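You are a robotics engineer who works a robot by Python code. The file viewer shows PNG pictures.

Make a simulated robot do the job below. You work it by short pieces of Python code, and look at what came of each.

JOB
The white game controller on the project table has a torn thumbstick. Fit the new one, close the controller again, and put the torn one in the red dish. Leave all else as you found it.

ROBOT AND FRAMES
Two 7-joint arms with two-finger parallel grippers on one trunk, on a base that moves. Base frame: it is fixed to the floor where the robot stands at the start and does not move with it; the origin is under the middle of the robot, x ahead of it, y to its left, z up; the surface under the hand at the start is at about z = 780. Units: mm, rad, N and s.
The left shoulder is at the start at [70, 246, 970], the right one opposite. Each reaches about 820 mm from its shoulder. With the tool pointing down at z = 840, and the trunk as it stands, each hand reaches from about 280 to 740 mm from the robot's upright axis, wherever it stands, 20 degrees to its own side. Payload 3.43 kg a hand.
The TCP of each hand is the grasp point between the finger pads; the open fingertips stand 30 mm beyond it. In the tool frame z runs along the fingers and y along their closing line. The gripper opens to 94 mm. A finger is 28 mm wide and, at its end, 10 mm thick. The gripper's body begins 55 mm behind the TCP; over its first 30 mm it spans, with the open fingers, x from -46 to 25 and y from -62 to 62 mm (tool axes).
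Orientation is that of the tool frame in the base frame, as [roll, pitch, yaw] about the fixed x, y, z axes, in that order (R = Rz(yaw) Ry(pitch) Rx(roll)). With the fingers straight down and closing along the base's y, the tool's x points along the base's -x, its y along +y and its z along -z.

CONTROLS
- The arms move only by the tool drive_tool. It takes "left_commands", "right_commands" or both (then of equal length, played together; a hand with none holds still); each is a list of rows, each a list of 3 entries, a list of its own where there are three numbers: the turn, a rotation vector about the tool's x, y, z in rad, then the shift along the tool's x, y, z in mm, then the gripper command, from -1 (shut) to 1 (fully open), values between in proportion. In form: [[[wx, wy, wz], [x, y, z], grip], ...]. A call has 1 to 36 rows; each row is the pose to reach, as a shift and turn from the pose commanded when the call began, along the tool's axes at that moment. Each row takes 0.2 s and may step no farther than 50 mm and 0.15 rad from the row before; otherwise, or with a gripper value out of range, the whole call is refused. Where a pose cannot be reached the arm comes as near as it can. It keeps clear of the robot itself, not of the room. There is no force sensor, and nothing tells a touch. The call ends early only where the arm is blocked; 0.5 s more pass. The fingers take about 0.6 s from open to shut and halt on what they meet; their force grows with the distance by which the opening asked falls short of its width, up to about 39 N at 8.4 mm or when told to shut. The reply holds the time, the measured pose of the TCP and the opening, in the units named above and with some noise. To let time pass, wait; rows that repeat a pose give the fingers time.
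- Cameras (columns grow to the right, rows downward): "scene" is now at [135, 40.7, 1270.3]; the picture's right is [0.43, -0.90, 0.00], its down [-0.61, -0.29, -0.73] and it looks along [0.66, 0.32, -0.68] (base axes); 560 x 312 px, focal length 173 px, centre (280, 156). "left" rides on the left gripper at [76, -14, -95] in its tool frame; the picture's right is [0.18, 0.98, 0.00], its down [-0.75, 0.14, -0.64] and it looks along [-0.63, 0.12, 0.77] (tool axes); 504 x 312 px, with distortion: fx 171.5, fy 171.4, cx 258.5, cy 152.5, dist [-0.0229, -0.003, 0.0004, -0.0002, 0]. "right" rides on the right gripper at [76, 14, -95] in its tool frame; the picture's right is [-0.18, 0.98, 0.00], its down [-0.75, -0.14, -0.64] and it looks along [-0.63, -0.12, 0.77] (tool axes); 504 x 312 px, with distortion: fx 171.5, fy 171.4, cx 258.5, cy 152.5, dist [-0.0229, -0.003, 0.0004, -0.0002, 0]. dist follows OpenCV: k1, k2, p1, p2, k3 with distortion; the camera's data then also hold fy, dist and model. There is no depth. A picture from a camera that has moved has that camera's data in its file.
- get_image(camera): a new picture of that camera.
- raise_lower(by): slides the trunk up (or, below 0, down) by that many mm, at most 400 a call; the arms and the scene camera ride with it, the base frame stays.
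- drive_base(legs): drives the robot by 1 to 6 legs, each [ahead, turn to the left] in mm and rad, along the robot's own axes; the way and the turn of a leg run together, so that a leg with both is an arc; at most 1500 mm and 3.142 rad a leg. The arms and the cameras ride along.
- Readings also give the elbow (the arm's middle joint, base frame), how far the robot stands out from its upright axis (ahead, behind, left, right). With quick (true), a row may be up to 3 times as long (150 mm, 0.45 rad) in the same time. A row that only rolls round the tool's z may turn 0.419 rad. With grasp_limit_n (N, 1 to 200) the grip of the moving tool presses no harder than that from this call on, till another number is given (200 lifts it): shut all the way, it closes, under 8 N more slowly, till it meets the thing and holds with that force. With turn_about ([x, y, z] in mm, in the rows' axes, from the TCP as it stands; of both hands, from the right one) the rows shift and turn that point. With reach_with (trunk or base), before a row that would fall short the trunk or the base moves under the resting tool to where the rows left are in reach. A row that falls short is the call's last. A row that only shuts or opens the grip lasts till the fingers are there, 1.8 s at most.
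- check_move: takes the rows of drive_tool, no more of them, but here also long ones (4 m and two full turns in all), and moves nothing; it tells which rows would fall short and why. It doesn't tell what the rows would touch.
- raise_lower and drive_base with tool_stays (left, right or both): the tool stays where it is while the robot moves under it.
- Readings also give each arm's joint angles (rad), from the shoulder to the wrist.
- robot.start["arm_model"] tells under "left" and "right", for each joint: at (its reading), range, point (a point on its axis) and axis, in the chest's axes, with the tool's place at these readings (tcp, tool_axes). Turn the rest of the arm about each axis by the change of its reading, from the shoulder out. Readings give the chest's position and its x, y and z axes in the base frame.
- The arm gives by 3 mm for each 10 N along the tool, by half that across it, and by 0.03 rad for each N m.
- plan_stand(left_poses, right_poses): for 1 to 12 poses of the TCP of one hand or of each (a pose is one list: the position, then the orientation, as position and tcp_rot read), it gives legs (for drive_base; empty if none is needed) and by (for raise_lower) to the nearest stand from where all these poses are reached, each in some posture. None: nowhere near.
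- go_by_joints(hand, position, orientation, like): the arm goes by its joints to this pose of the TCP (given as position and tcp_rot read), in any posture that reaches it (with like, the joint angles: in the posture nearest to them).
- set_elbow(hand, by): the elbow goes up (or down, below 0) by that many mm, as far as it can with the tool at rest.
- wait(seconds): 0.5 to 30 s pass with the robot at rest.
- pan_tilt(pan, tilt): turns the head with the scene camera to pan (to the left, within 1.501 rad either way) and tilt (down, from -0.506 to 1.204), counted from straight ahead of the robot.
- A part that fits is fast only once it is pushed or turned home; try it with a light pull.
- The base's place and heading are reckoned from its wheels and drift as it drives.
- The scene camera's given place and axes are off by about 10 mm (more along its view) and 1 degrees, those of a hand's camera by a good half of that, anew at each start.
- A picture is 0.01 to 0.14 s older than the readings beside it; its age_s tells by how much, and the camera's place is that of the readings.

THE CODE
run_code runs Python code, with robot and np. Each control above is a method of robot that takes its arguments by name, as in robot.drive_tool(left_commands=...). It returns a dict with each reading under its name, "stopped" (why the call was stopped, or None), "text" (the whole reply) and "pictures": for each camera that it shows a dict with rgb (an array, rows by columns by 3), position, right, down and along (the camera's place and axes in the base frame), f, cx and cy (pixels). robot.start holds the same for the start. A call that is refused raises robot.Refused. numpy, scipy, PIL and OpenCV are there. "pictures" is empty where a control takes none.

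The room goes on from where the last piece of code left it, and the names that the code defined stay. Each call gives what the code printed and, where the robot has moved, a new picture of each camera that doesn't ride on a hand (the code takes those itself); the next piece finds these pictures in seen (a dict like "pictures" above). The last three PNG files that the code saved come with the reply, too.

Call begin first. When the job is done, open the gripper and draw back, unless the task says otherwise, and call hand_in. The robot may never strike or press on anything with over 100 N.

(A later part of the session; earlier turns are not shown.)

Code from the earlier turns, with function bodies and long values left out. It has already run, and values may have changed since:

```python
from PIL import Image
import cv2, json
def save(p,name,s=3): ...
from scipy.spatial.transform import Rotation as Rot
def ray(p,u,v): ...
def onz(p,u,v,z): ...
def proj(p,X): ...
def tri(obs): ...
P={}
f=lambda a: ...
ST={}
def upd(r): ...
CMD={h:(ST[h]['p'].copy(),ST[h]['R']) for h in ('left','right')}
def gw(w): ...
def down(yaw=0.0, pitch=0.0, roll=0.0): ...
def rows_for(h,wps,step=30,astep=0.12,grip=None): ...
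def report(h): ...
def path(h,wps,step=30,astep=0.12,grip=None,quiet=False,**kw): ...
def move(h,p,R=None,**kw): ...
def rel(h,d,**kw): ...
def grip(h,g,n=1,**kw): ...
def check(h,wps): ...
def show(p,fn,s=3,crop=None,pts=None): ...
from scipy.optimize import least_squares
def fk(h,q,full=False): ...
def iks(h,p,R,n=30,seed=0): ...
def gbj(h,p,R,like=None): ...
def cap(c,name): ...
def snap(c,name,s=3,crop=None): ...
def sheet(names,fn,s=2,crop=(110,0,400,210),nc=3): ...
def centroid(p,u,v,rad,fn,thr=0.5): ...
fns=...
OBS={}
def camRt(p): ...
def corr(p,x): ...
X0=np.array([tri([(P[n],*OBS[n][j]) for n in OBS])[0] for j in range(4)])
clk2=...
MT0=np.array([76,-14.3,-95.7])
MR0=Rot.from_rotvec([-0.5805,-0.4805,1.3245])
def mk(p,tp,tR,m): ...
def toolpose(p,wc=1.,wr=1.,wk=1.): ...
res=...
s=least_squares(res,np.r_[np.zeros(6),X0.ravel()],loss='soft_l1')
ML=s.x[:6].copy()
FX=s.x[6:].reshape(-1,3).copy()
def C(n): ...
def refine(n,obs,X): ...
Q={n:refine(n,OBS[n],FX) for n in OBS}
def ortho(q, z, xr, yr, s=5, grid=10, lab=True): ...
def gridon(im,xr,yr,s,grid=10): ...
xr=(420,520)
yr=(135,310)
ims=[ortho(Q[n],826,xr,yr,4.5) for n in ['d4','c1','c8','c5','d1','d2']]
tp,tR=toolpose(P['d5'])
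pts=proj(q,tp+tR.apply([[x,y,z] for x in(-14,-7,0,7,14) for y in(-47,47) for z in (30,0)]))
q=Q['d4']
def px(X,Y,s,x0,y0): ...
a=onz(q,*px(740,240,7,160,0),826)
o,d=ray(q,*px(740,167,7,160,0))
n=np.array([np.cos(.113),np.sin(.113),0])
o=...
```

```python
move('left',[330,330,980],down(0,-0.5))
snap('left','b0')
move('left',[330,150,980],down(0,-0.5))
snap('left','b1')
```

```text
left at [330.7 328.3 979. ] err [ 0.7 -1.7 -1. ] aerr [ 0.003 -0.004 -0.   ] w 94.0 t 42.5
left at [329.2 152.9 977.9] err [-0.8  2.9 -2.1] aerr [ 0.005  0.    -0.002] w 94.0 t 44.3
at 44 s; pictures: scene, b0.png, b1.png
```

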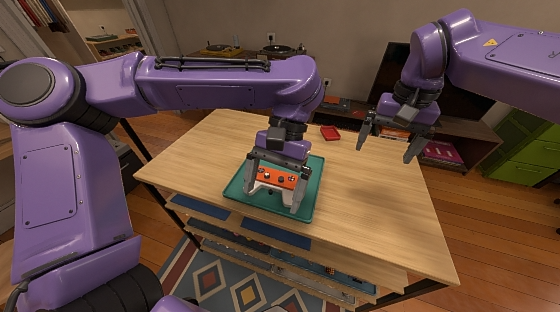

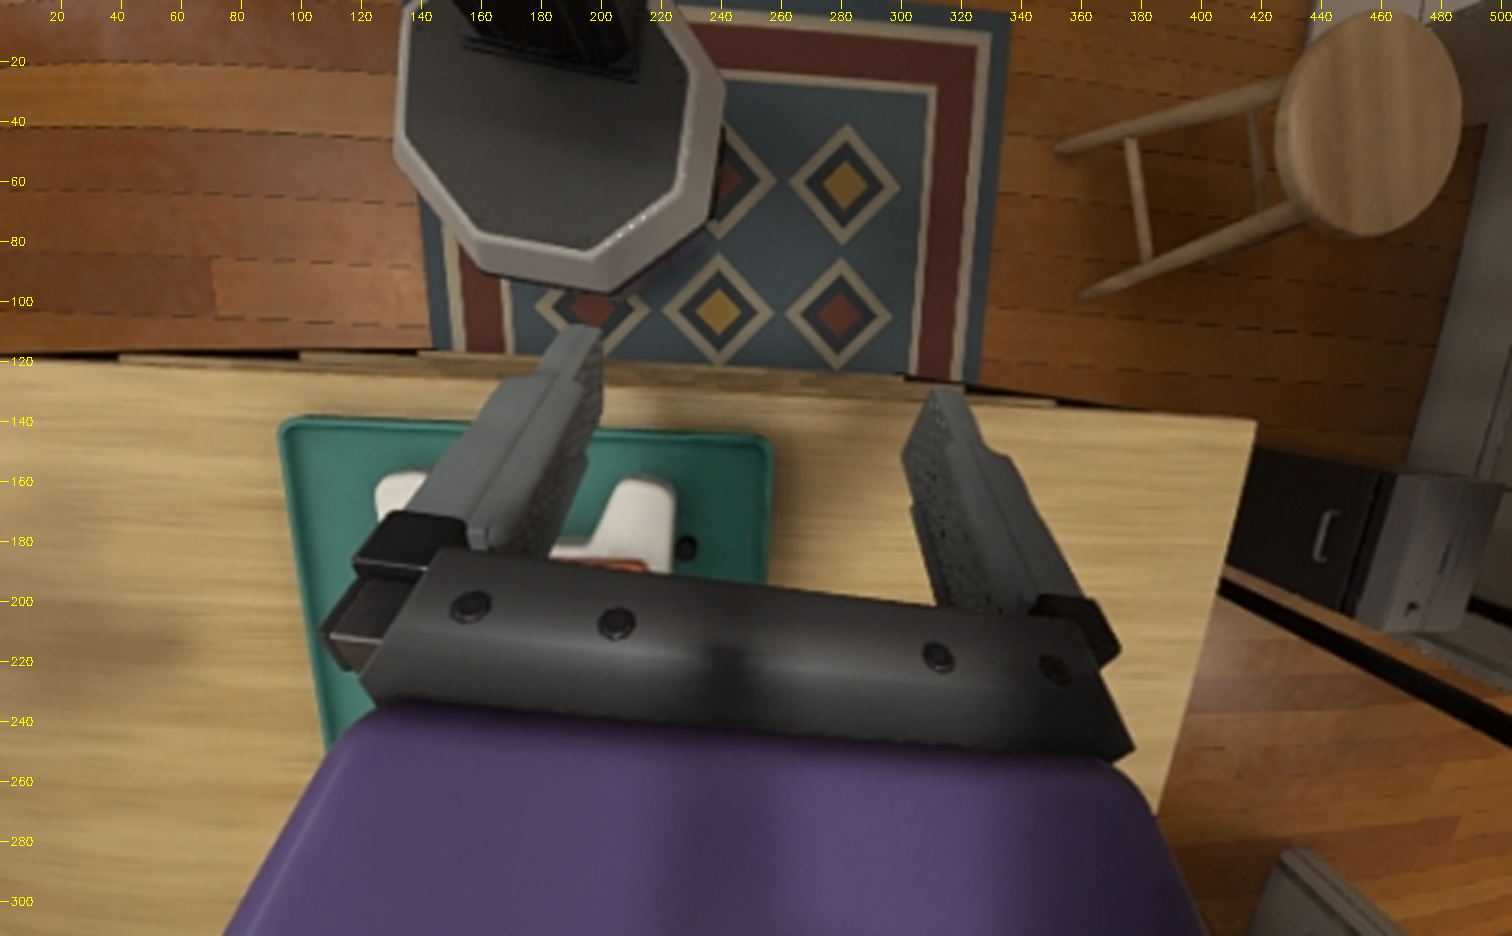

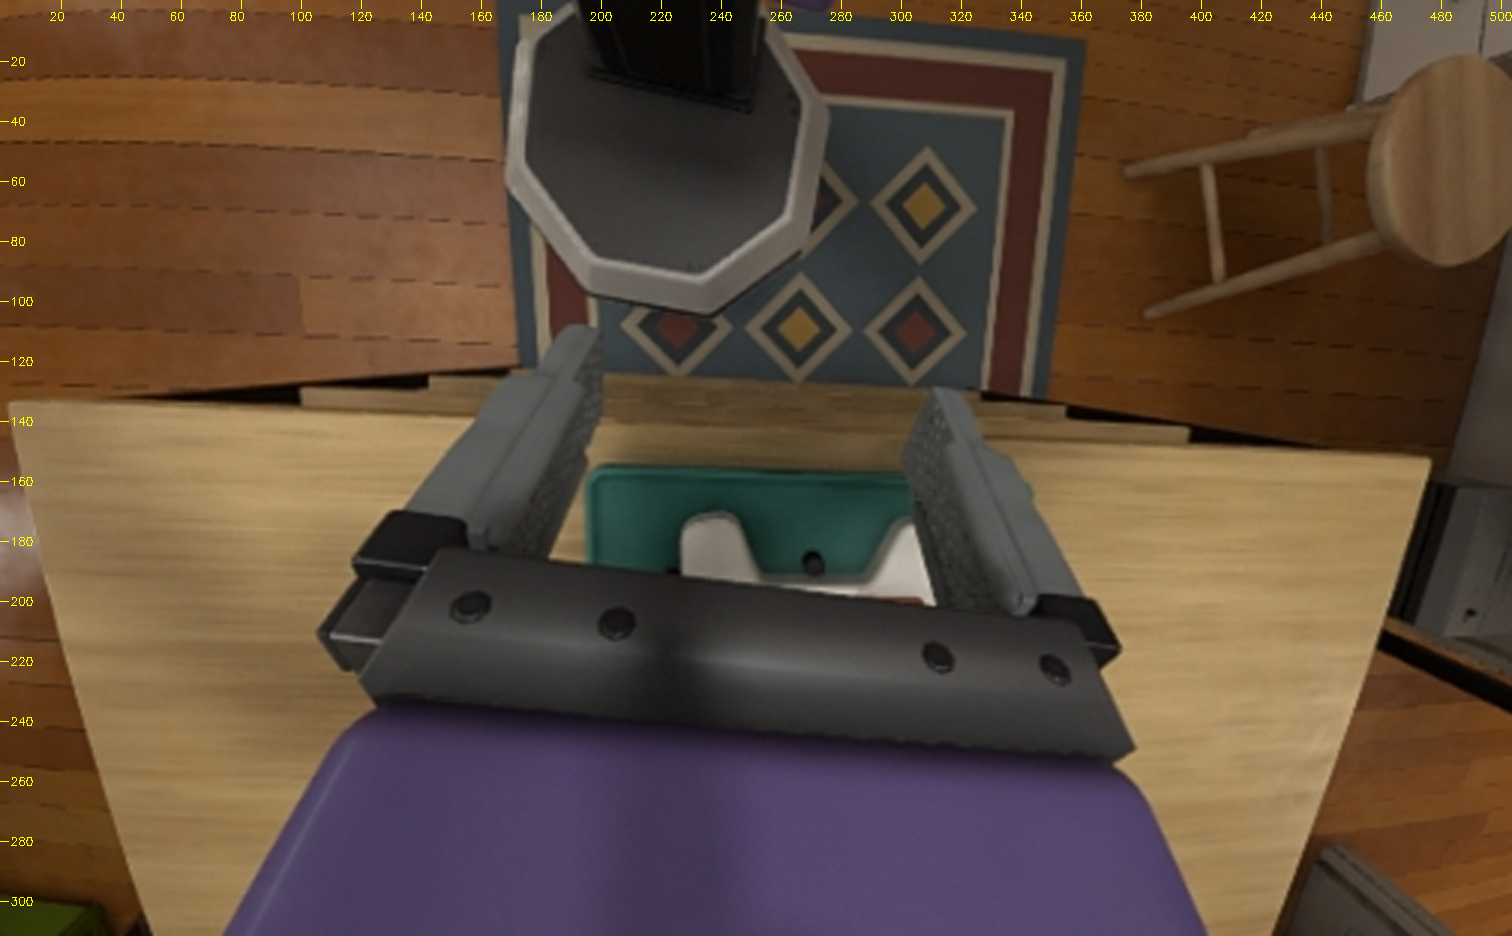

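```python
a,b=C('b0'),C('b1')
for nm,u0,u1 in [('base fl',(607,290),(708,312)),('base fr',(485,272),(590,296)),('base r',(395,155),(507,180)),('base l',(725,95),(829,112)),('table L',(1256,422),(1431,458)),('shelf1',(1057,402),(1189,428)),('shelf2',(966,391),(1066,408)),('shelf3',(904,377),(980,393)),('stoolfoot',(1081,296),(1147,313)),('stoolfoot2',(1056,150),(1127,172)),('seat',(1370,122),(1455,160))]:
    print(nm,tri([(a,f(u0[0]),f(u0[1])),(b,f(u1[0]),f(u1[1]))]))
ims=[]
for pan in (-1.5,1.5):
    upd(robot.pan_tilt(pan=pan,tilt=0.9));ims.append(np.asarray(cap('scene','sp%d'%(pan>0))['rgb']).astype(np.uint8))
upd(robot.pan_tilt(pan=0.447,tilt=0.749))
Image.fromarray(cv2.resize(np.vstack(ims),None,fx=2,fy=2,interpolation=cv2.INTER_CUBIC)).save('room.png')
```

```text
base fl (array([239.25217065,  98.9352489 , 158.77538702]), [1.9, 1.9])
base fr (array([ 245.86968575, -105.20410179,  155.44171573]), [3.2, 3.2])
base r (array([  87.37730292, -253.79571846,  163.08489578]), [1.6, 1.6])
base l (array([-112.19774546,  251.67107299,  161.84990561]), [6.3, 6.3])
table L (array([288.92256868, 704.88687139, 777.81226201]), [0.0, 0.0])
shelf1 (array([298.32272423, 692.49217794, 562.56243295]), [0.5, 0.5])
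shelf2 (array([301.33448058, 698.67221497, 324.76782676]), [1.5, 1.5])
shelf3 (array([297.11317685, 695.7819382 ,  37.26369548]), [1.5, 1.5])
stoolfoot (array([  49.50410468, 1085.28086339,  -20.43168305]), [1.4, 1.4])
stoolfoot2 (array([-225.28577231,  937.43439765,   -8.89271507]), [1.3, 1.3])
seat (array([-156.2545508 , 1137.1793747 ,  441.05594268]), [1.6, 1.6])
at 51 s; pictures: scene, room.png
```

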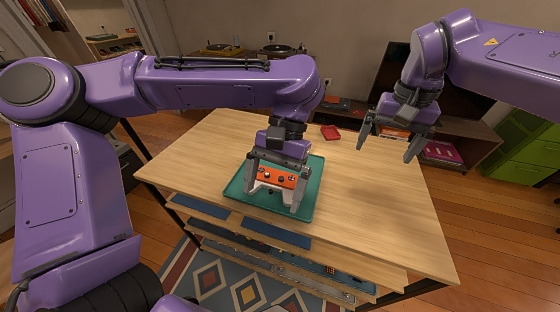

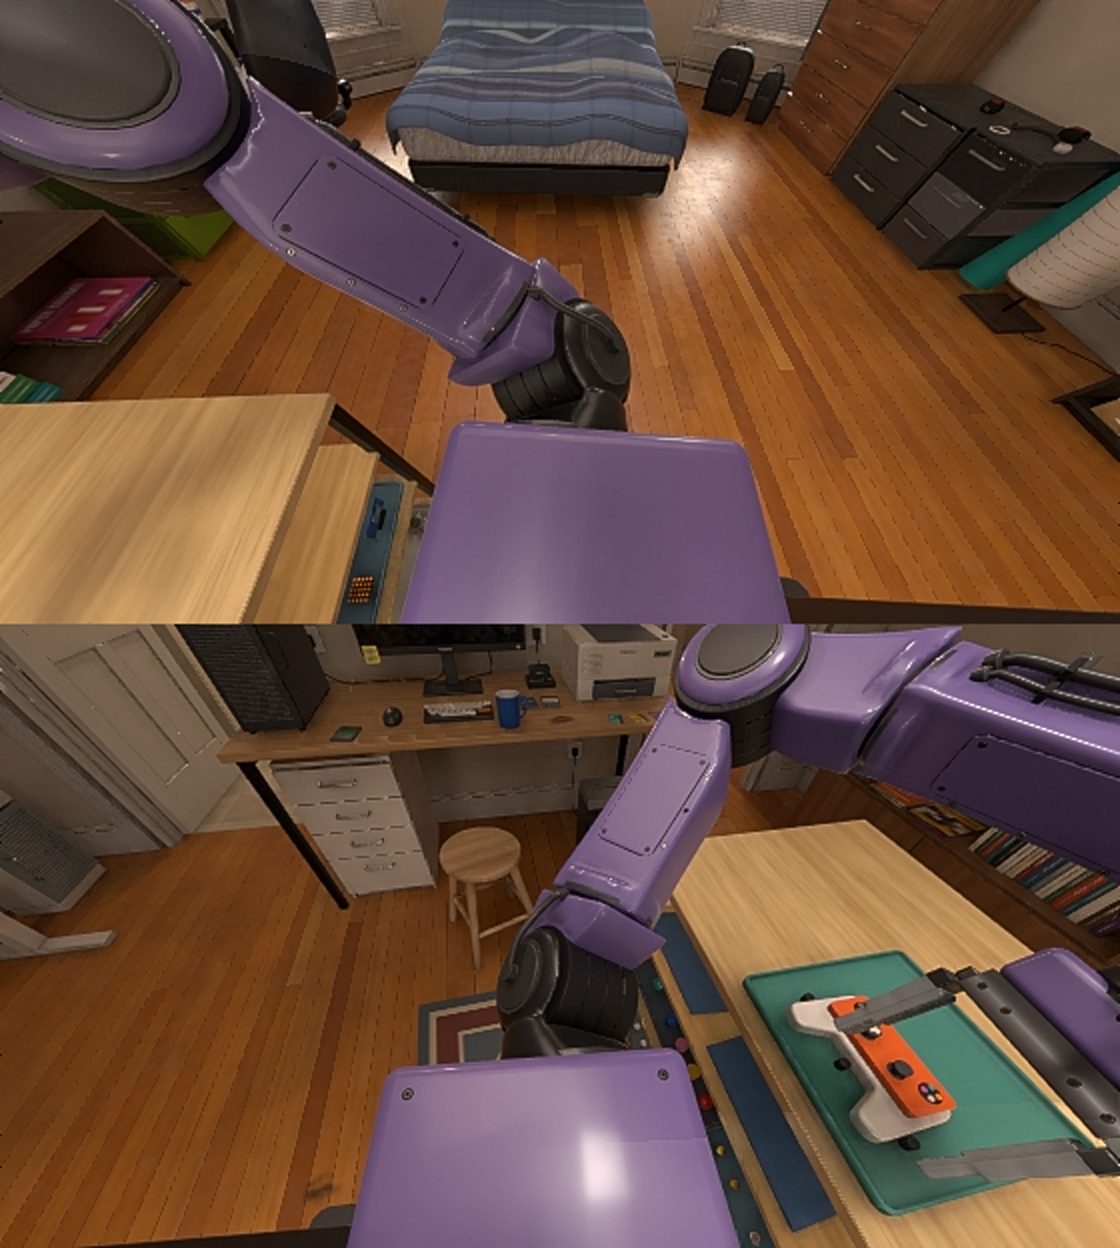

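```python
move('left',[430,300,990],down(0))
r=upd(robot.drive_base(legs=[[55,0],[0,-0.9]]));print(r['text'])
```

```text
left at [427.6 300.8 989.2] err [-2.4  0.8 -0.8] aerr [-0.001 -0.002  0.002] w 94.0 t 53.4
time: 56.8
left_position: [555.5, -155.1, 989.2]
left_tcp_rot: [3.138, -0.001, 2.231]
left_grip_width: 94.0
left_joint angles: [2.423, 1.129, 1.185, 1.88, -0.255, -2.334, 1.607]
left_elbow: [557.5, 167.0, 1072.9]
right_position: [349.9, -441.0, 1009.8]
right_tcp_rot: [3.141, 0.0, 2.228]
right_grip_width: 94.1
right_joint angles: [2.36, 0.154, 1.033, 1.173, 1.785, 1.946, -2.965]
right_elbow: [21.5, -388.4, 1165.5]
trunk travel left (down, up): [-550.0, 290.0]
robot x, y, heading: [54.0, -1.9, -0.912]
stands out: [584.0, 272.0, 570.0, 344.0]
chest position: [54.5, -0.3, 973.1]
chest axes: [[0.6125, -0.7905, -0.0001], [0.7905, 0.6125, -0.0005], [0.0005, 0.0002, 1.0]]
head pan, tilt: [0.447, 0.75]
at 57 s; pictures: scene
```

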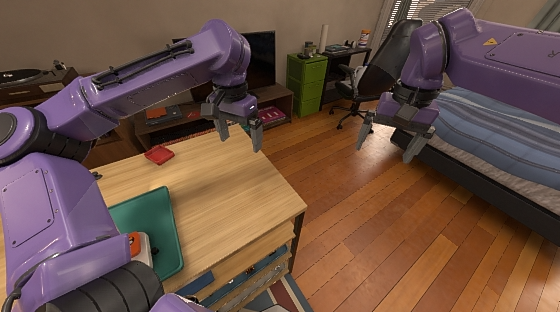

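```python
_fk0=fk
def fk(h,q,full=False):
    ST['chest']=[0,0,0]
    p,R,pts=_fk0(h,q,True);r=ST['body'];A=Rot.from_matrix(np.array(r['chest axes']).T);c=np.array(r['chest position'])
    if full: return A.apply(p)+c,A*R,A.apply(pts)+c
    return A.apply(p)+c,A*R
def upd(r):
    for h in ('left','right'):
        if h+'_position' in r:
            ST[h]=dict(p=np.array(r[h+'_position'],float),R=Rot.from_euler('xyz',r[h+'_tcp_rot']),w=r[h+'_grip_width'],q=r.get(h+'_joint angles'))
    if 'chest axes' in r: ST['body']=r
    ST['last']=r
    return r
upd(r)
for h in ('left','right'): CMD[h]=(ST[h]['p'].copy(),ST[h]['R'])
print(fk('left',ST['left']['q'])[0])
for tgt,yaw in [([815,316,820],0.3),([815,316,900],0.3),([830,133,850],0.0),([560,300,820],0.3)]:
    print(tgt)
    for m,q,e in iks('left',np.array(tgt,float),down(yaw),n=10)[:4]: print(round(m,2),q.round(2),e.round())
check('left',[([760,280,900],down(0.3)),([815,316,830],down(0.3))])
upd(robot.pan_tilt(pan=1.1,tilt=0.7));
```

```text
[ 554.67076048 -155.45546397  985.33205227]
[815, 316, 820]
0.81 [ 2.16  0.75 -1.42  1.06  1.38 -1.59 -0.01] [ 564.  101. 1071.]
0.56 [ 0.83  1.95  2.01  1.06 -0.67 -1.77  0.9 ] [ 480.  307. 1034.]
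0.51 [ 0.63  1.99  2.05  1.06 -0.56 -1.68  0.83] [ 482.  299. 1053.]
0.21 [ 2.76  0.87 -1.17  1.06  0.46 -1.36  0.25] [ 526.  184. 1118.]
[815, 316, 900]
0.66 [ 2.3   0.72 -1.55  0.97  1.38 -1.78  0.12] [ 551.  109. 1101.]
0.44 [ 2.53  0.74 -1.4   0.97  1.   -1.66  0.19] [ 534.  135. 1125.]
0.37 [ 0.12  2.2   2.16  0.97 -0.07 -1.69  0.66] [ 487.  249. 1120.]
0.31 [ 0.41  2.08  2.26  0.97 -0.37 -1.85  0.86] [ 481.  282. 1088.]
[830, 133, 850]
0.58 [ 2.3   1.64  1.12  1.23 -0.88 -2.28  1.33] [530. 263. 964.]
0.52 [ 1.29  1.64  2.04  1.23 -0.85 -2.19  1.27] [527. 266. 980.]
0.31 [ 2.65  1.66  0.81  1.23 -0.89 -2.34  1.36] [531. 260. 955.]
0.19 [-0.44  1.48 -2.37  1.23  0.5   2.35  2.76] [531. 260. 954.]
[560, 300, 820]
0.32 [ 2.64  0.25 -1.63  2.19  0.98 -1.01 -0.65] [ 451.   53. 1209.]
0.32 [ 2.09  0.29 -1.68  2.19  1.61 -1.48 -0.81] [ 522.  -20. 1105.]
0.02 [ 2.95  0.24 -1.59  2.19  0.52 -0.86 -0.37] [ 400.  113. 1239.]
left hand would fall short: row 2, 3, 4, 5, 6 (row 2: joint 1, 6 at its end (1 is at the shoulder); short by 55.0 mm and 0.14 rad; another posture of the arm reaches the last pose; with reach_with the robot looks for a place from which the rows are in reach)
at 58 s; pictures: scene
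```

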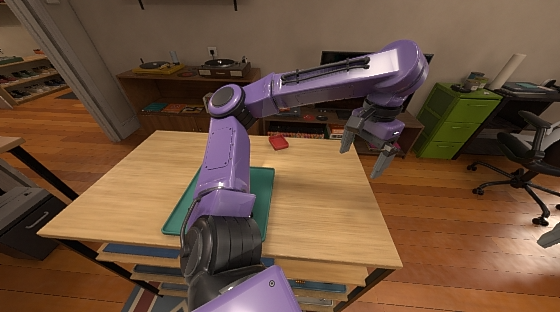

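```python
upd(robot.raise_lower(by=70))
for h in ('left','right'): CMD[h]=(ST[h]['p'].copy(),ST[h]['R'])
for m,q,e in iks('left',np.array([790,290,930.]),down(0.3),n=16): print(round(m,2),q.round(2),e.round())
r=gbj('left',[790,290,930],down(0.3),like=[0.9,1.95,2.0,1.15,-0.67,-1.8,0.9]);print(r['text'])
snap('left','n0')
```

```text
0.7 [ 2.26  0.58 -1.47  1.25  1.32 -1.58 -0.03] [ 545.   69. 1181.]
0.46 [ 0.73  2.1   2.09  1.26 -0.57 -1.77  0.99] [ 456.  313. 1142.]
0.33 [ 2.64  0.64 -1.29  1.25  0.74 -1.39  0.13] [ 515.  128. 1224.]
0.03 [-1.12  1.22 -1.55  1.25 -0.87 -2.52  1.48] [ 475.  319. 1008.]
0.02 [ 2.95  0.73 -1.17  1.25  0.29 -1.35  0.36] [ 491.  187. 1231.]
0.0 [ 2.96  0.73 -1.16  1.25  0.27 -1.35  0.37] [ 490.  189. 1231.]
0.0 [-0.78  2.55  1.72  1.25 -2.86  1.52  2.25] [ 538.   82. 1196.]
0.0 [1.02 2.03 2.02 1.25 1.18 1.95 3.  ] [ 457.  326. 1105.]
None
left at [789.5 290.8 929.8] err [-0.5  0.8 -0.2] aerr [-0.    -0.     0.002] w 94.0 t 62.8
[0.876, 2.059, 2.046, 1.257, -0.649, -1.841, 1.059]
time: 62.8
left_position: [789.5, 290.8, 929.8]
left_tcp_rot: [3.142, 0.0, -2.84]
left_grip_width: 94.0
left_joint angles: [0.876, 2.059, 2.046, 1.257, -0.649, -1.841, 1.059]
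left_elbow: [457.4, 321.9, 1124.3]
right_position: [349.3, -439.7, 1082.3]
right_tcp_rot: [3.141, 0.0, 2.228]
right_grip_width: 94.1
right_joint angles: [2.361, 0.152, 1.035, 1.168, 1.784, 1.953, -2.971]
right_elbow: [21.4, -385.6, 1234.5]
trunk travel left (down, up): [-620.0, 220.0]
robot x, y, heading: [54.0, -1.9, -0.912]
stands out: [584.0, 272.0, 814.0, 344.0]
chest position: [55.1, 0.1, 1045.1]
chest axes: [[0.613, -0.7901, -0.0001], [0.7901, 0.613, -0.0002], [0.0002, 0.0, 1.0]]
head pan, tilt: [1.098, 0.698]
at 63 s; pictures: scene, n0.png
```

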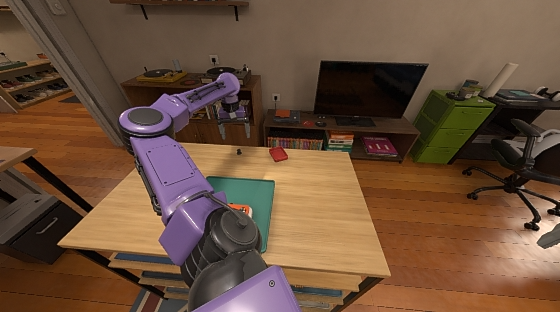

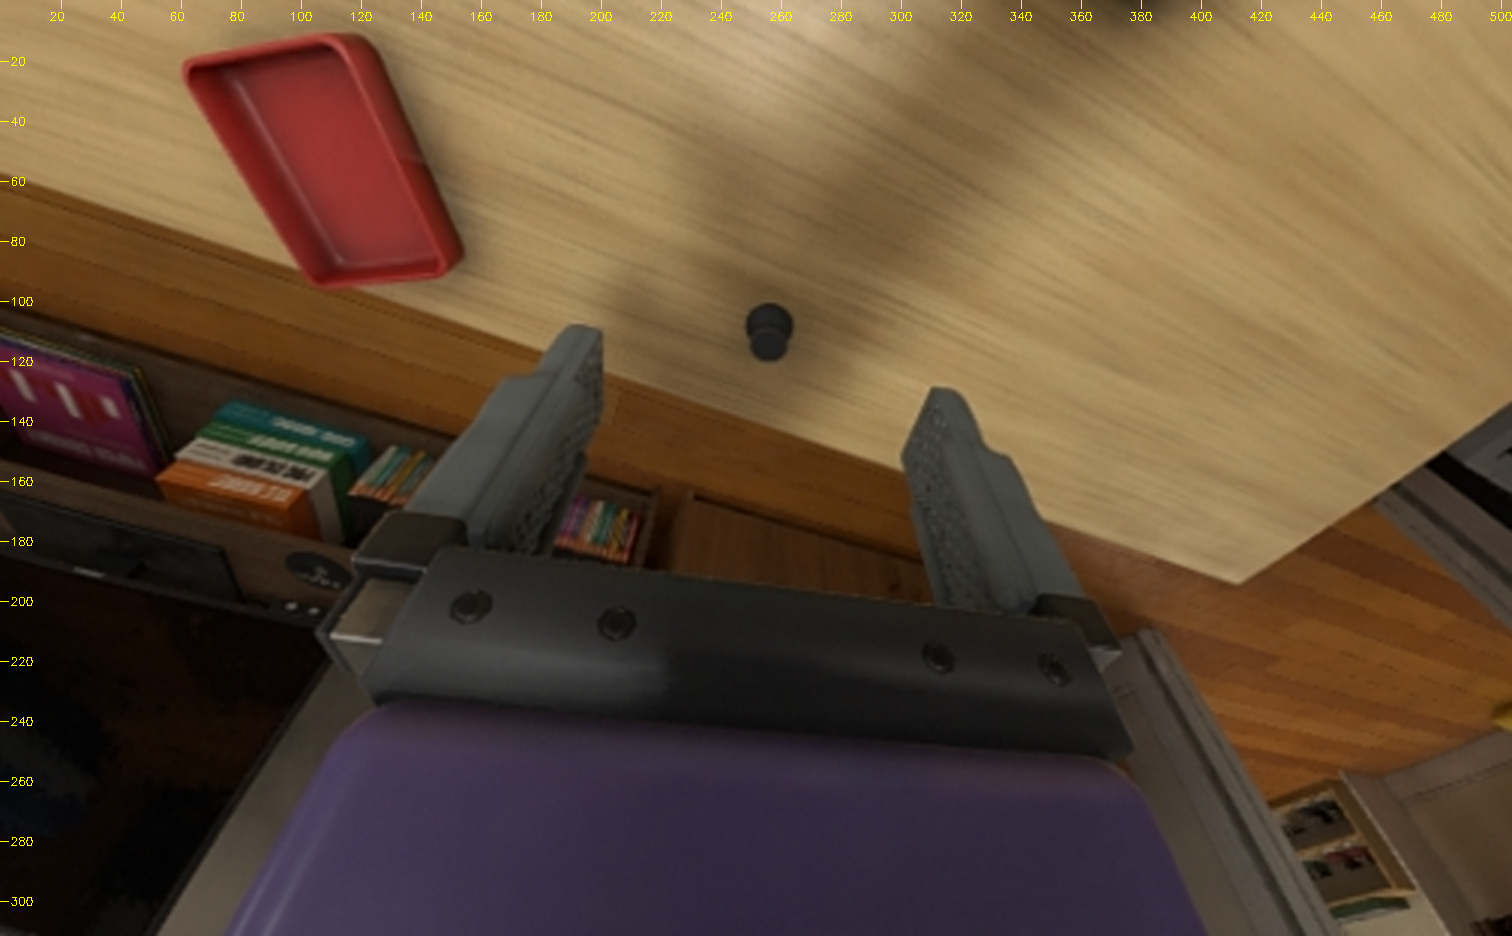

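```python
print(onz(C('n0'),256,108,782))
def trymove(h,p,R,**kw):
    rows,end=rows_for(h,[(p,R)],100,0.4)
    t=robot.check_move(**{h+'_commands':rows})['text']
    if 'short' in t: print(t);return False
    move(h,p,R,**kw);return True
poses=[([815,312,855],down(0.3)),([812,312,850],down(0.3,0.6)),([812,305,855],down(-0.7)),([808,315,855],down(1.2))]
for i,(p,R) in enumerate(poses):
    if trymove('left',p,R): robot.wait(seconds=0.5); cap('left','n%d'%(i+1)); print(ST['left']['q'])
NN=[n for n in P if n[0]=='n'][1:]
sheet(NN,'sheet.png',s=6,crop=(190,30,330,140),nc=2)
```

```text
[819.4771575  306.02857892 782.        ]
left at [816.1 313.2 855.8] err [1.1 1.2 0.8] aerr [-0.001  0.002  0.004] w 94.0 t 64.3
[0.918, 1.913, 1.873, 1.068, -0.724, -1.674, 0.878]
left at [809.8 311.9 849.4] err [-2.2 -0.1 -0.6] aerr [-0.001 -0.     0.002] w 94.0 t 66.3
[0.93, 2.246, 1.667, 1.702, -1.532, -0.792, 1.152]
left at [812.3 303.4 854.4] err [ 0.3 -1.6 -0.6] aerr [ 0.     0.003 -0.004] w 94.0 t 69.4
[1.044, 1.915, 1.817, 1.117, -0.782, -1.709, -0.066]
left at [808.3 314.6 854.2] err [ 0.3 -0.4 -0.8] aerr [0.002 0.001 0.004] w 94.0 t 73.6
[0.726, 1.97, 1.916, 1.121, -0.63, -1.567, 1.721]
at 74 s; pictures: scene, sheet.png
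```

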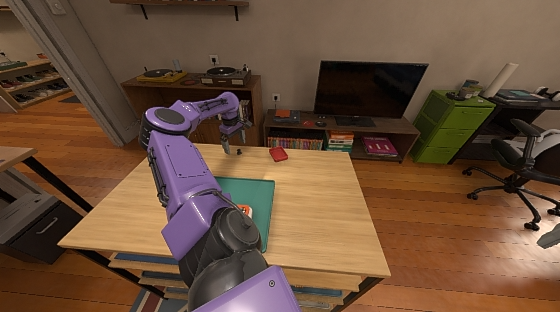

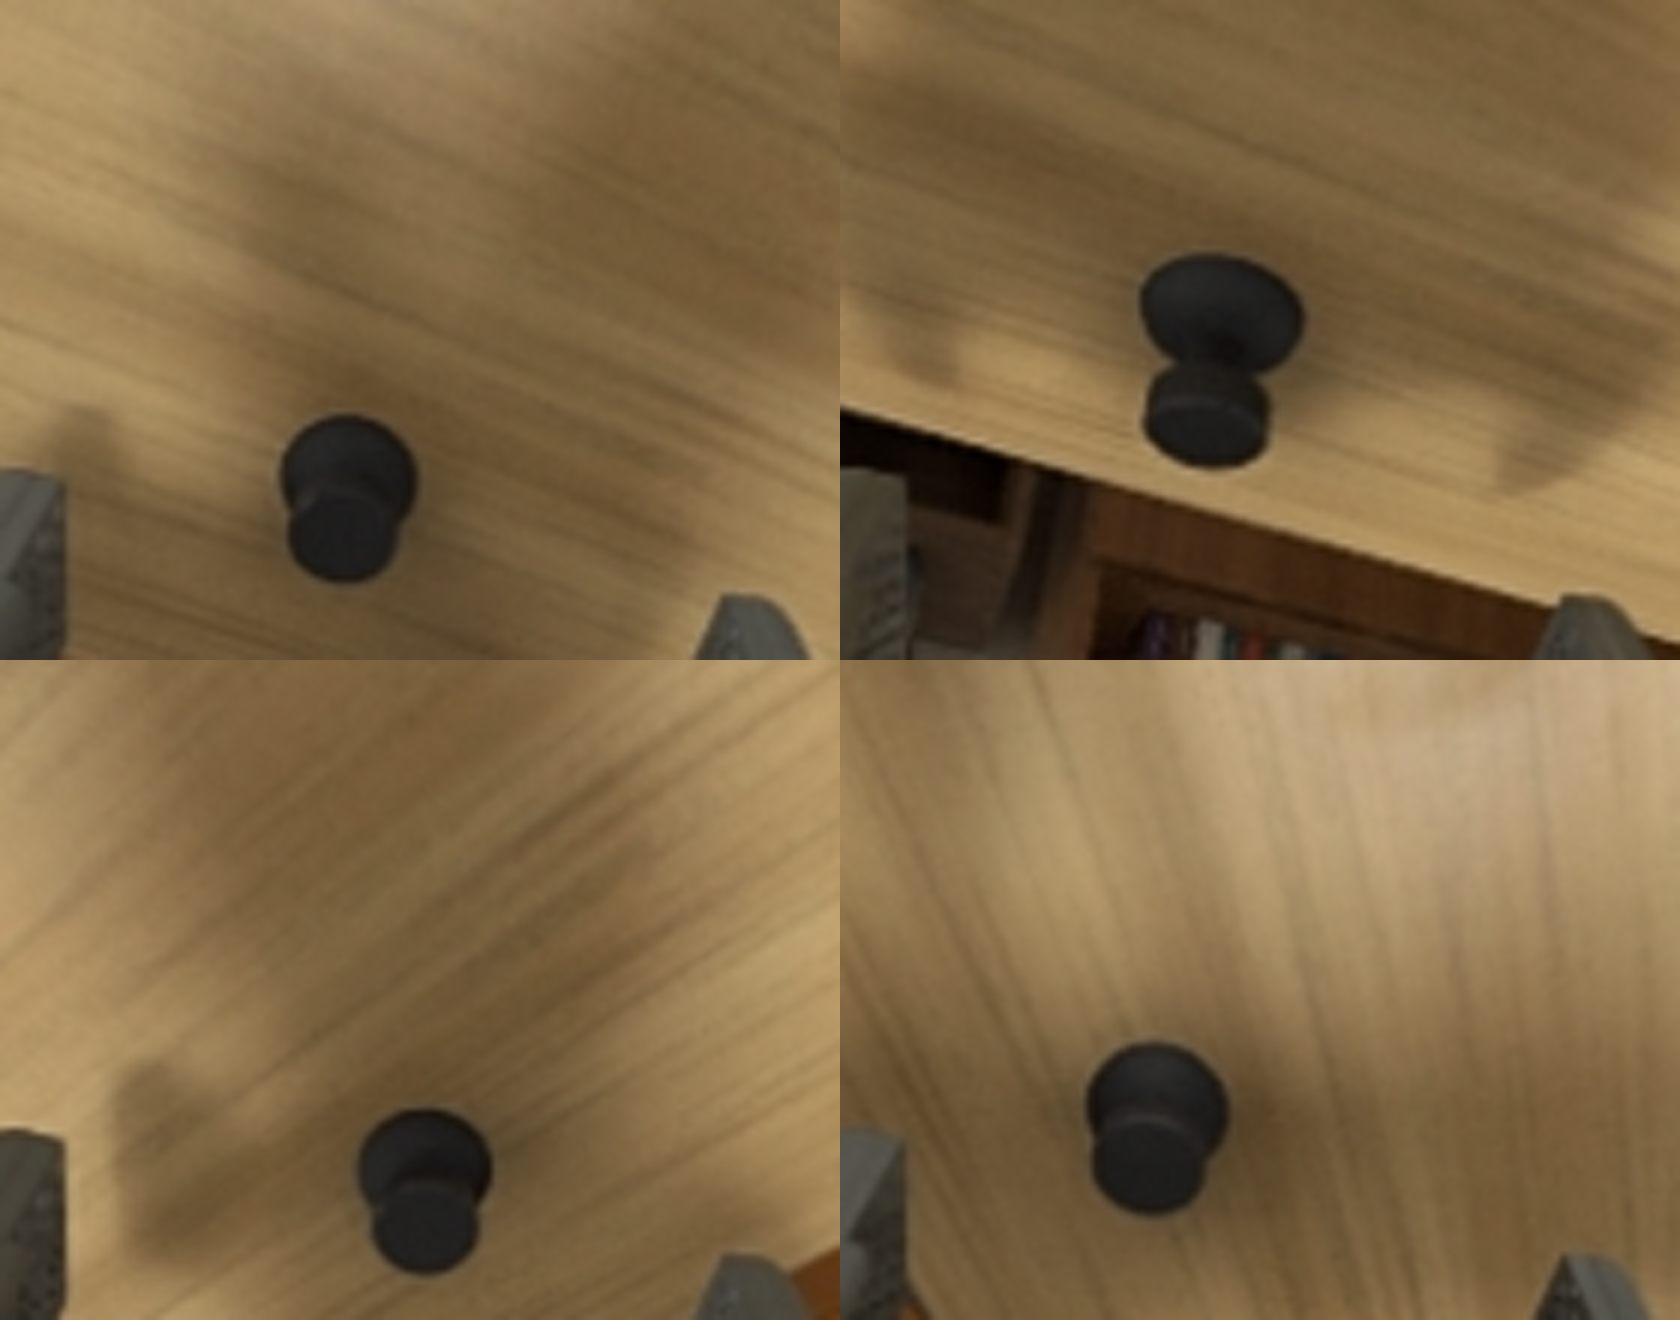

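```python
def dark_contour(p,u,v,rad=25,S=4,chan=0,frac=0.5,step=3):
    a=np.asarray(p['rgb']).astype(np.float32);x0=max(0,int(u-rad));y0=max(0,int(v-rad));n=int(2*rad)
    b=cv2.resize(a[y0:y0+n,x0:x0+n],None,fx=S,fy=S,interpolation=cv2.INTER_CUBIC)
    w=b[...,chan] if isinstance(chan,int) else chan(b)
    c=(int((v-y0)*S),int((u-x0)*S));lo=np.median(w[c[0]-8:c[0]+8,c[1]-8:c[1]+8])
    thr=lo+(np.percentile(w,70)-lo)*frac
    for it in range(2):
        nl,lab=cv2.connectedComponents((w<thr).astype(np.uint8));k=(lab==lab[c]).astype(np.uint8)
        ring=(cv2.dilate(k,np.ones((17,17),np.uint8))>0)&(cv2.dilate(k,np.ones((11,11),np.uint8))==0)
        thr=lo+(np.median(w[ring])-lo)*frac
    cs,_=cv2.findContours(k,cv2.RETR_EXTERNAL,cv2.CHAIN_APPROX_NONE);cn=max(cs,key=len)[::step,0].astype(float)
    return (cn+.5)/S-.5+[x0,y0]
def rays(q,uv):
    K=np.array([[q['f'],0,q['cx']],[0,q.get('fy',q['f']),q['cy']],[0,0,1]])
    xy=cv2.undistortPoints(np.array(uv,float).reshape(-1,1,2),K,np.array(q.get('dist',np.zeros(5)),float))[:,0]
    d=xy[:,:1]*np.array(q['right'])+xy[:,1:]*np.array(q['down'])+np.array(q['along'])
    return np.array(q['position'],float),d/np.linalg.norm(d,axis=1,keepdims=True)
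def prof(sh):
    rb,H,rc,hc=sh
    z=np.r_[np.linspace(0,1.0,2),np.linspace(1.0,7,5),np.linspace(7,H-hc,5),np.linspace(H-hc,H,12)]
    r=np.r_[[rb]*2,np.linspace(rb,5,5),[4.5]*5,[rc]*12];return z,r
def sil(o,d,pos,sh):
    z,r=prof(sh);t=(pos[2]+z[None]-o[2])/d[:,2:3]
    return (np.hypot(o[0]+t*d[:,:1]-pos[0],o[1]+t*d[:,1:2]-pos[1])-r).min(1)
seeds={'n1':(345,500),'n2':(1215-840,340),'n3':(425,1200-660),'n4':(1155-840,1140-660)}
RY={}
for n,(X,Y) in seeds.items():
    cn=dark_contour(P[n],190+X/6,30+Y/6,rad=26 if n!='n2' else 24);RY[n]=rays(C(n),cn)
def res(x):
    return np.r_[np.concatenate([sil(RY[n][0]+x[7+3*i:10+3*i],RY[n][1],x[:3],x[3:7]) for i,n in enumerate(RY)])/0.3/4,x[7:]/0.6]
s=least_squares(res,np.r_[819,306,778,12,24,9,6,np.zeros(12)],loss='soft_l1');print(s.x.round(1),np.std(s.fun[:-12])*1.2)
print(np.sqrt(np.diag(np.linalg.inv(s.jac.T@s.jac)))[:7].round(2))
NEW=s.x[:3].copy();SH=s.x[3:7].copy()
q=C('n2');q['position']=q['position']+s.x[10:13];z,r=prof(SH);th=np.linspace(0,6.28,30)
pts=np.vstack([proj(q,NEW+np.c_[r[i]*np.cos(th),r[i]*np.sin(th),th*0+z[i]]) for i in (0,12,-1)])
q=dict(q);q['rgb']=(255*(np.asarray(q['rgb'])/255.)**0.6)
show(q,'a.png',14,(225,60,280,120),pts)
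```

```text
[ 8.202e+02  3.060e+02  7.824e+02  1.260e+01  2.060e+01  9.100e+00
  5.500e+00  2.000e-01  3.000e-01  1.000e-01  0.000e+00  0.000e+00
  3.000e-01 -2.000e-01  0.000e+00 -1.000e-01 -1.000e-01 -4.000e-01
 -3.000e-01] 0.23374870690851204
[0.54 0.37 0.93 0.11 0.3  0.16 0.6 ]
at 74 s; pictures: a.png
```

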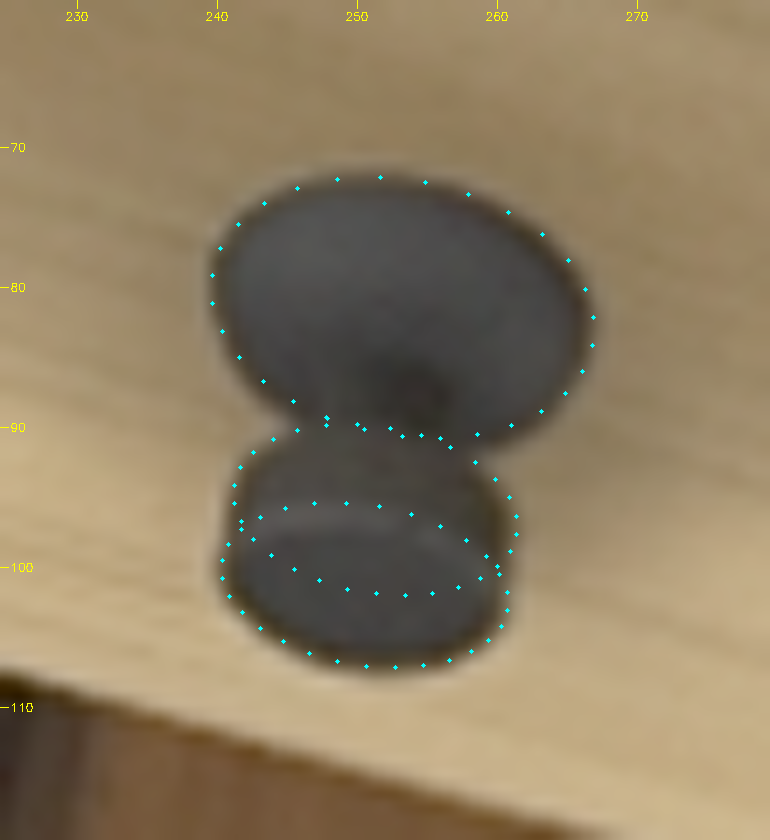

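```python
move('left',[820.2,306,860],down(0.3),grip=gw(44))
move('left',[820.2,306,823],step=12)
robot.wait(seconds=0.5)
p=cap('left','g0');q=C('g0');print(toolpose(p)[0])
pts=np.vstack([proj(q,NEW+np.c_[r[i]*np.cos(th),r[i]*np.sin(th),th*0+z[i]]) for i in (0,-1)])
show(q,'a.png',8,(190,70,330,190),pts)
```

```text
left at [820.9 306.3 860.4] err [0.7 0.3 0.4] aerr [-0.002  0.005  0.001] w 43.8 t 76.2
left at [819.4 304.5 823.9] err [-0.8 -1.5  0.9] aerr [0.    0.001 0.002] w 43.8 t 77.5
[820.18612691 305.10487165 823.26082191]
at 78 s; pictures: scene, a.png
```

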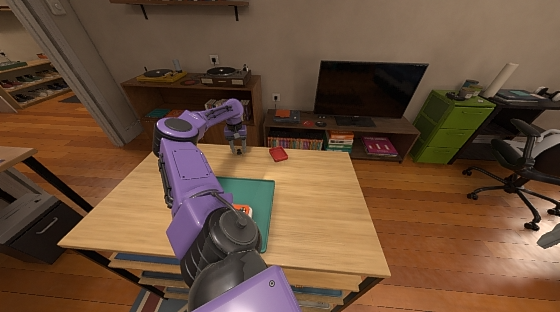

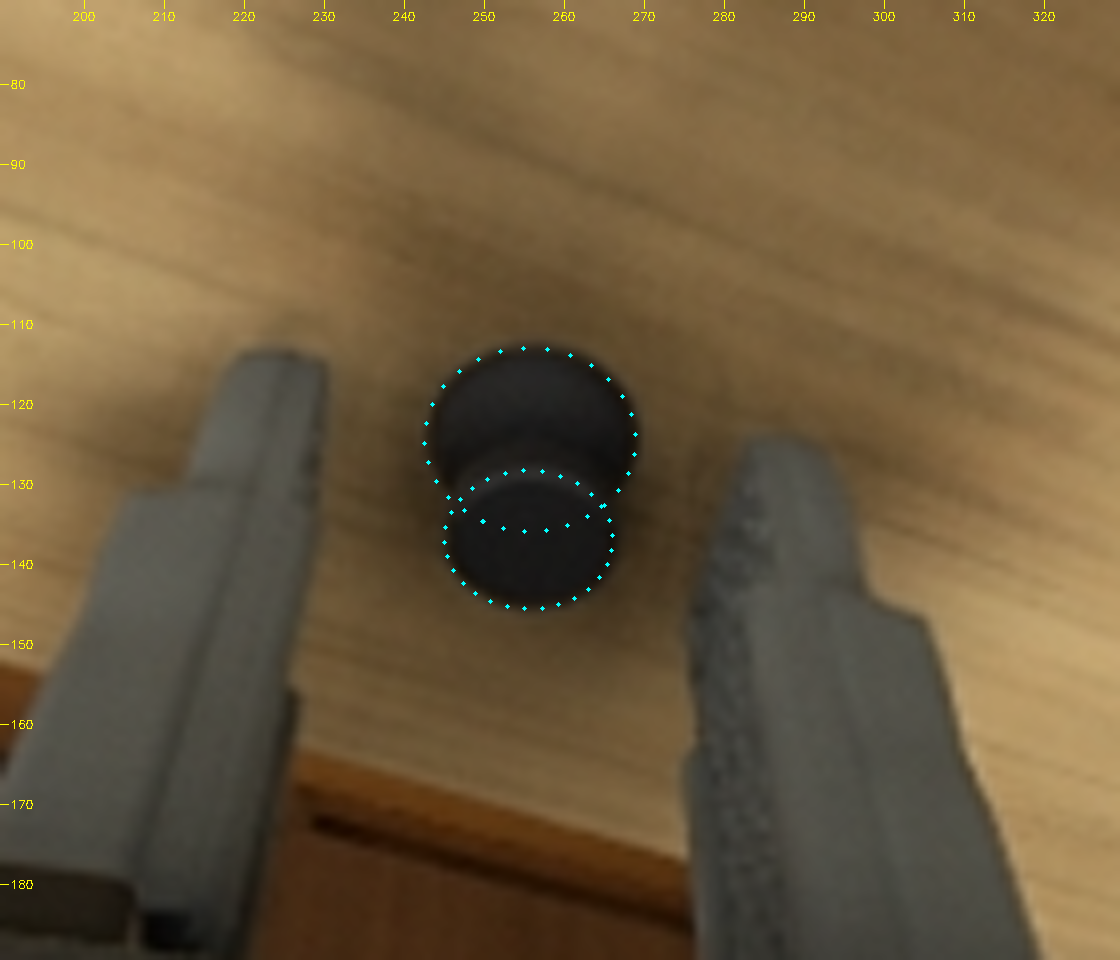

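```python
grip('left',-1,grasp_limit_n=15)
p=cap('left','g1')
rel('left',[0,0,40],step=15)
p=cap('left','g2')
sheet(['g0','g1','g2'],'sheet.png',s=6,crop=(210,90,310,190),nc=3)
```

```text
left at [819.8 304.6 823.5] err [-0.4 -1.4  0.5] aerr [-0.     0.003  0.002] w 18.1 t 79.9
left at [821.3 305.5 863.8] err [ 1.1 -0.5  0.8] aerr [-0.     0.003  0.002] w 18.1 t 81.0
at 81 s; pictures: scene, sheet.png
```

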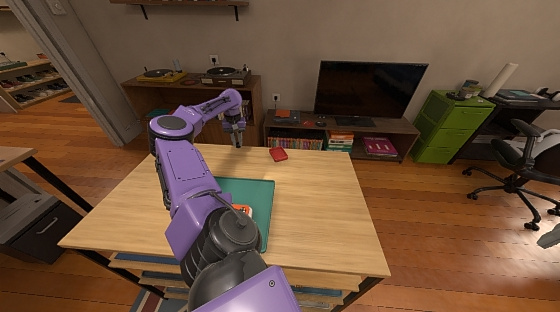

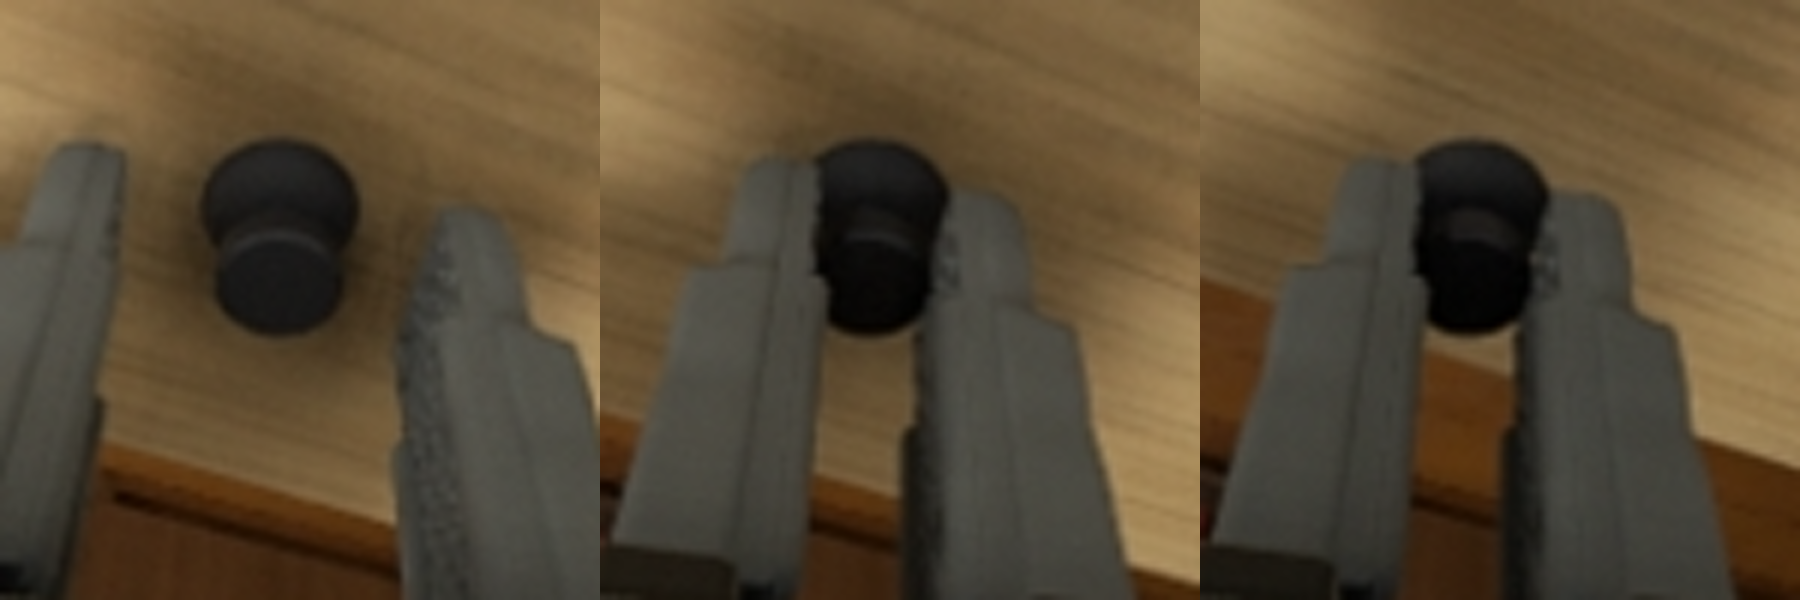

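```python
rel('left',[0,0,100])
ok=trymove('left',[660,-20,970],down(-0.6))
print(ST['left']['q'])
if ok:
    r=upd(robot.drive_base(legs=[[0,1.06]]));print(r['text'])
    for h in ('left','right'): CMD[h]=(ST[h]['p'].copy(),ST[h]['R'])
    upd(robot.pan_tilt(pan=0.3,tilt=0.85))
```

```text
left at [823.2 305.2 963.1] err [ 3.  -0.8  0.1] aerr [-0.001  0.003  0.002] w 18.0 t 82.4
left at [660.  -20.3 969.9] err [ 0.  -0.3 -0.1] aerr [ 0.005 -0.004 -0.002] w 18.0 t 85.7
[1.033, 1.67, 2.421, 1.939, -0.541, -2.34, 1.492]
time: 88.8
left_position: [361.9, 521.1, 971.5]
left_tcp_rot: [3.138, 0.0, -2.672]
left_grip_width: 18.0
left_joint angles: [1.037, 1.67, 2.419, 1.937, -0.539, -2.34, 1.491]
left_elbow: [43.6, 543.9, 1058.2]
right_position: [583.1, 47.7, 1082.4]
right_tcp_rot: [-3.141, 0.0, -2.982]
right_grip_width: 94.1
right_joint angles: [2.365, 0.147, 1.035, 1.157, 1.782, 1.963, -2.979]
right_elbow: [377.5, -218.9, 1233.3]
trunk travel left (down, up): [-618.0, 222.0]
robot x, y, heading: [53.7, -1.2, 0.158]
stands out: [584.0, 272.0, 599.0, 343.0]
chest position: [54.0, 1.4, 1041.4]
chest axes: [[0.9873, 0.1586, -0.0003], [-0.1586, 0.9873, 0.0002], [0.0004, -0.0001, 1.0]]
head pan, tilt: [1.098, 0.698]
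at 90 s; pictures: scene
```

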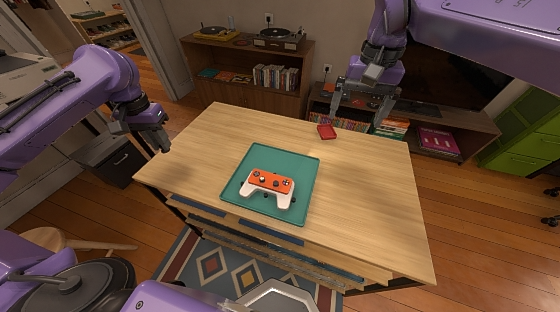

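```python
ims=[ortho(Q[n],786,(395,470),(180,260),5) for n in ['d0','c0','c1','c3','c5','d1']]
Image.fromarray(np.vstack([np.hstack(ims[i:i+3]) for i in (0,3)])).save('o.png')
q=Q['d0'];print(onz(q,*px(352,203,8,190,0),786),onz(q,*px(352,383,8,190,0),800))
for h,p,R in [('right',[472,220,850],down(0.113+np.pi/2)),('right',[472,220,850],down(0.113-np.pi/2)),('left',[460,243,860],down(0.113))]:
    print(h)
    for m,qq,e in iks(h,np.array(p,float),R,n=10)[:5]: print(round(m,2),qq.round(2),e.round())
```

```text
[427.83408623 218.93932852 786.        ] [431.73674584 206.99093803 800.        ]
right
0.24 [ 1.52 -0.16  1.64  1.21  0.84  1.99  2.33] [ 427. -112. 1025.]
0.24 [ 1.7  -0.16  1.43  1.21  1.21  1.76  2.43] [ 425. -111. 1070.]
0.21 [ 1.84 -0.2   1.27  1.21 -0.71 -1.61  0.28] [ 415. -105. 1104.]
0.18 [ 1.9  -0.22  1.2   1.21 -0.64 -1.54  0.23] [ 409. -101. 1118.]
0.0 [ 2.21 -0.4   0.83  1.21 -0.17 -1.27 -0.1 ] [ 357.  -65. 1176.]
right
0.22 [ 1.73 -0.17  1.39  1.21 -0.82 -1.73 -2.78] [ 423. -110. 1078.]
0.21 [ 1.84 -0.19  1.27  1.21  1.47  1.61 -0.68] [ 416. -105. 1103.]
0.16 [ 1.81 -0.19  1.3   1.21 -0.74 -1.64 -2.84] [ 418. -106. 1097.]
left
0.46 [ 2.37  0.68  0.72  2.05 -0.76 -1.29  1.31] [ 237.  450. 1192.]
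0.46 [ 2.28  0.75  0.83  2.05 -0.81 -1.39  1.38] [ 238.  465. 1169.]
0.06 [ 2.77 -0.34  0.06  2.05  0.67 -0.85  0.02] [ 224.  179. 1280.]
0.01 [ 2.77 -0.4   0.03  2.05 -2.84  0.88  2.64] [ 224.  164. 1275.]
at 90 s; pictures: o.png
```

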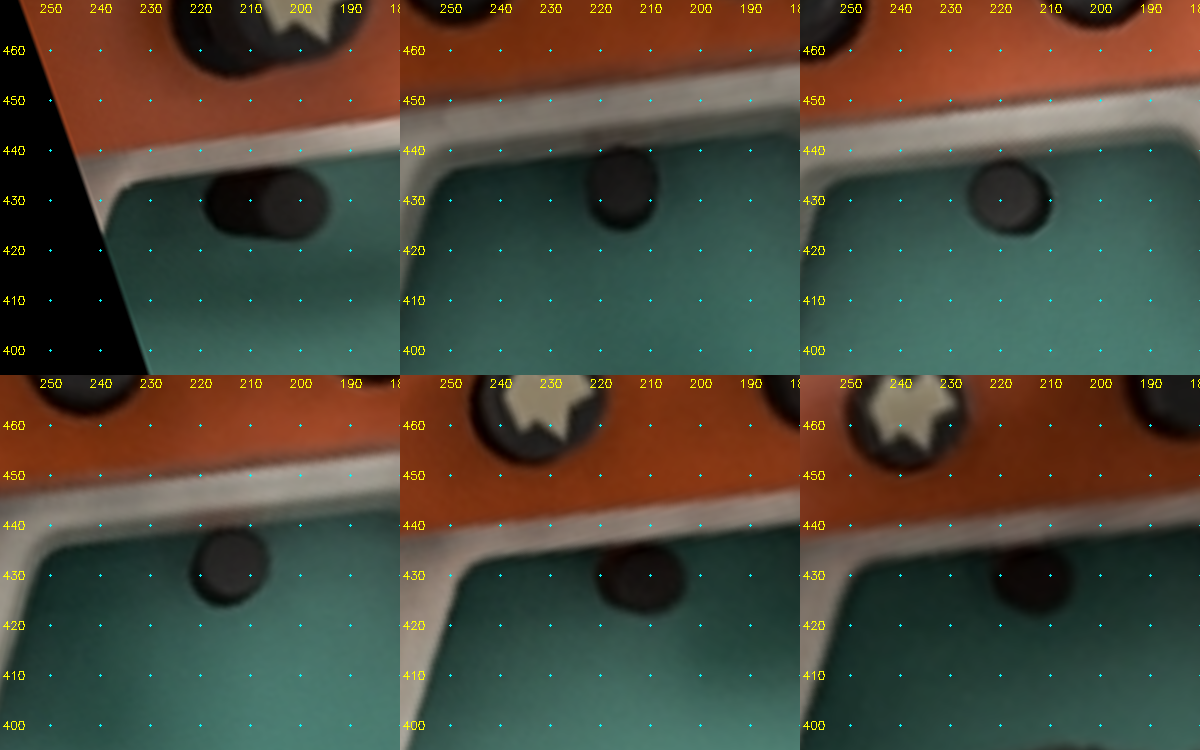

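```python
for m,qq,e in iks('left',np.array([470,450,900.]),down(0.113),n=10)[:5]: print(round(m,2),qq.round(2),e.round())
gbj('left',[470,450,920],down(0.113),like=[2.0,1.4,1.2,2.1,-0.8,-1.7,1.4])
move('left',[470,450,840])
snap('left','p0')
```

```text
0.71 [ 2.09  1.26  1.12  1.8  -0.79 -1.92  1.08] [ 146.  537. 1083.]
0.71 [ 2.05  1.27  1.16  1.8  -0.79 -1.94  1.09] [ 146.  537. 1079.]
0.33 [ 2.62 -0.07 -0.42  1.8   0.63 -1.06 -0.32] [ 252.  273. 1274.]
0.08 [ 2.46 -0.32 -0.65  1.8   1.07 -1.22 -0.53] [ 287.  212. 1241.]
0.02 [ 2.41 -0.39 -0.72  1.8  -2.67  1.28  1.86] [ 296.  198. 1228.]
None
left at [469.6 450.  919. ] err [-0.4  0.  -1. ] aerr [0.002 0.    0.005] w 18.0 t 93.5
[2.093, 1.26, 1.162, 1.791, -0.745, -1.993, 1.121]
left at [469.5 449.5 840.7] err [-0.5 -0.5  0.7] aerr [0.002 0.    0.005] w 18.0 t 94.6
at 95 s; pictures: scene, p0.png
```

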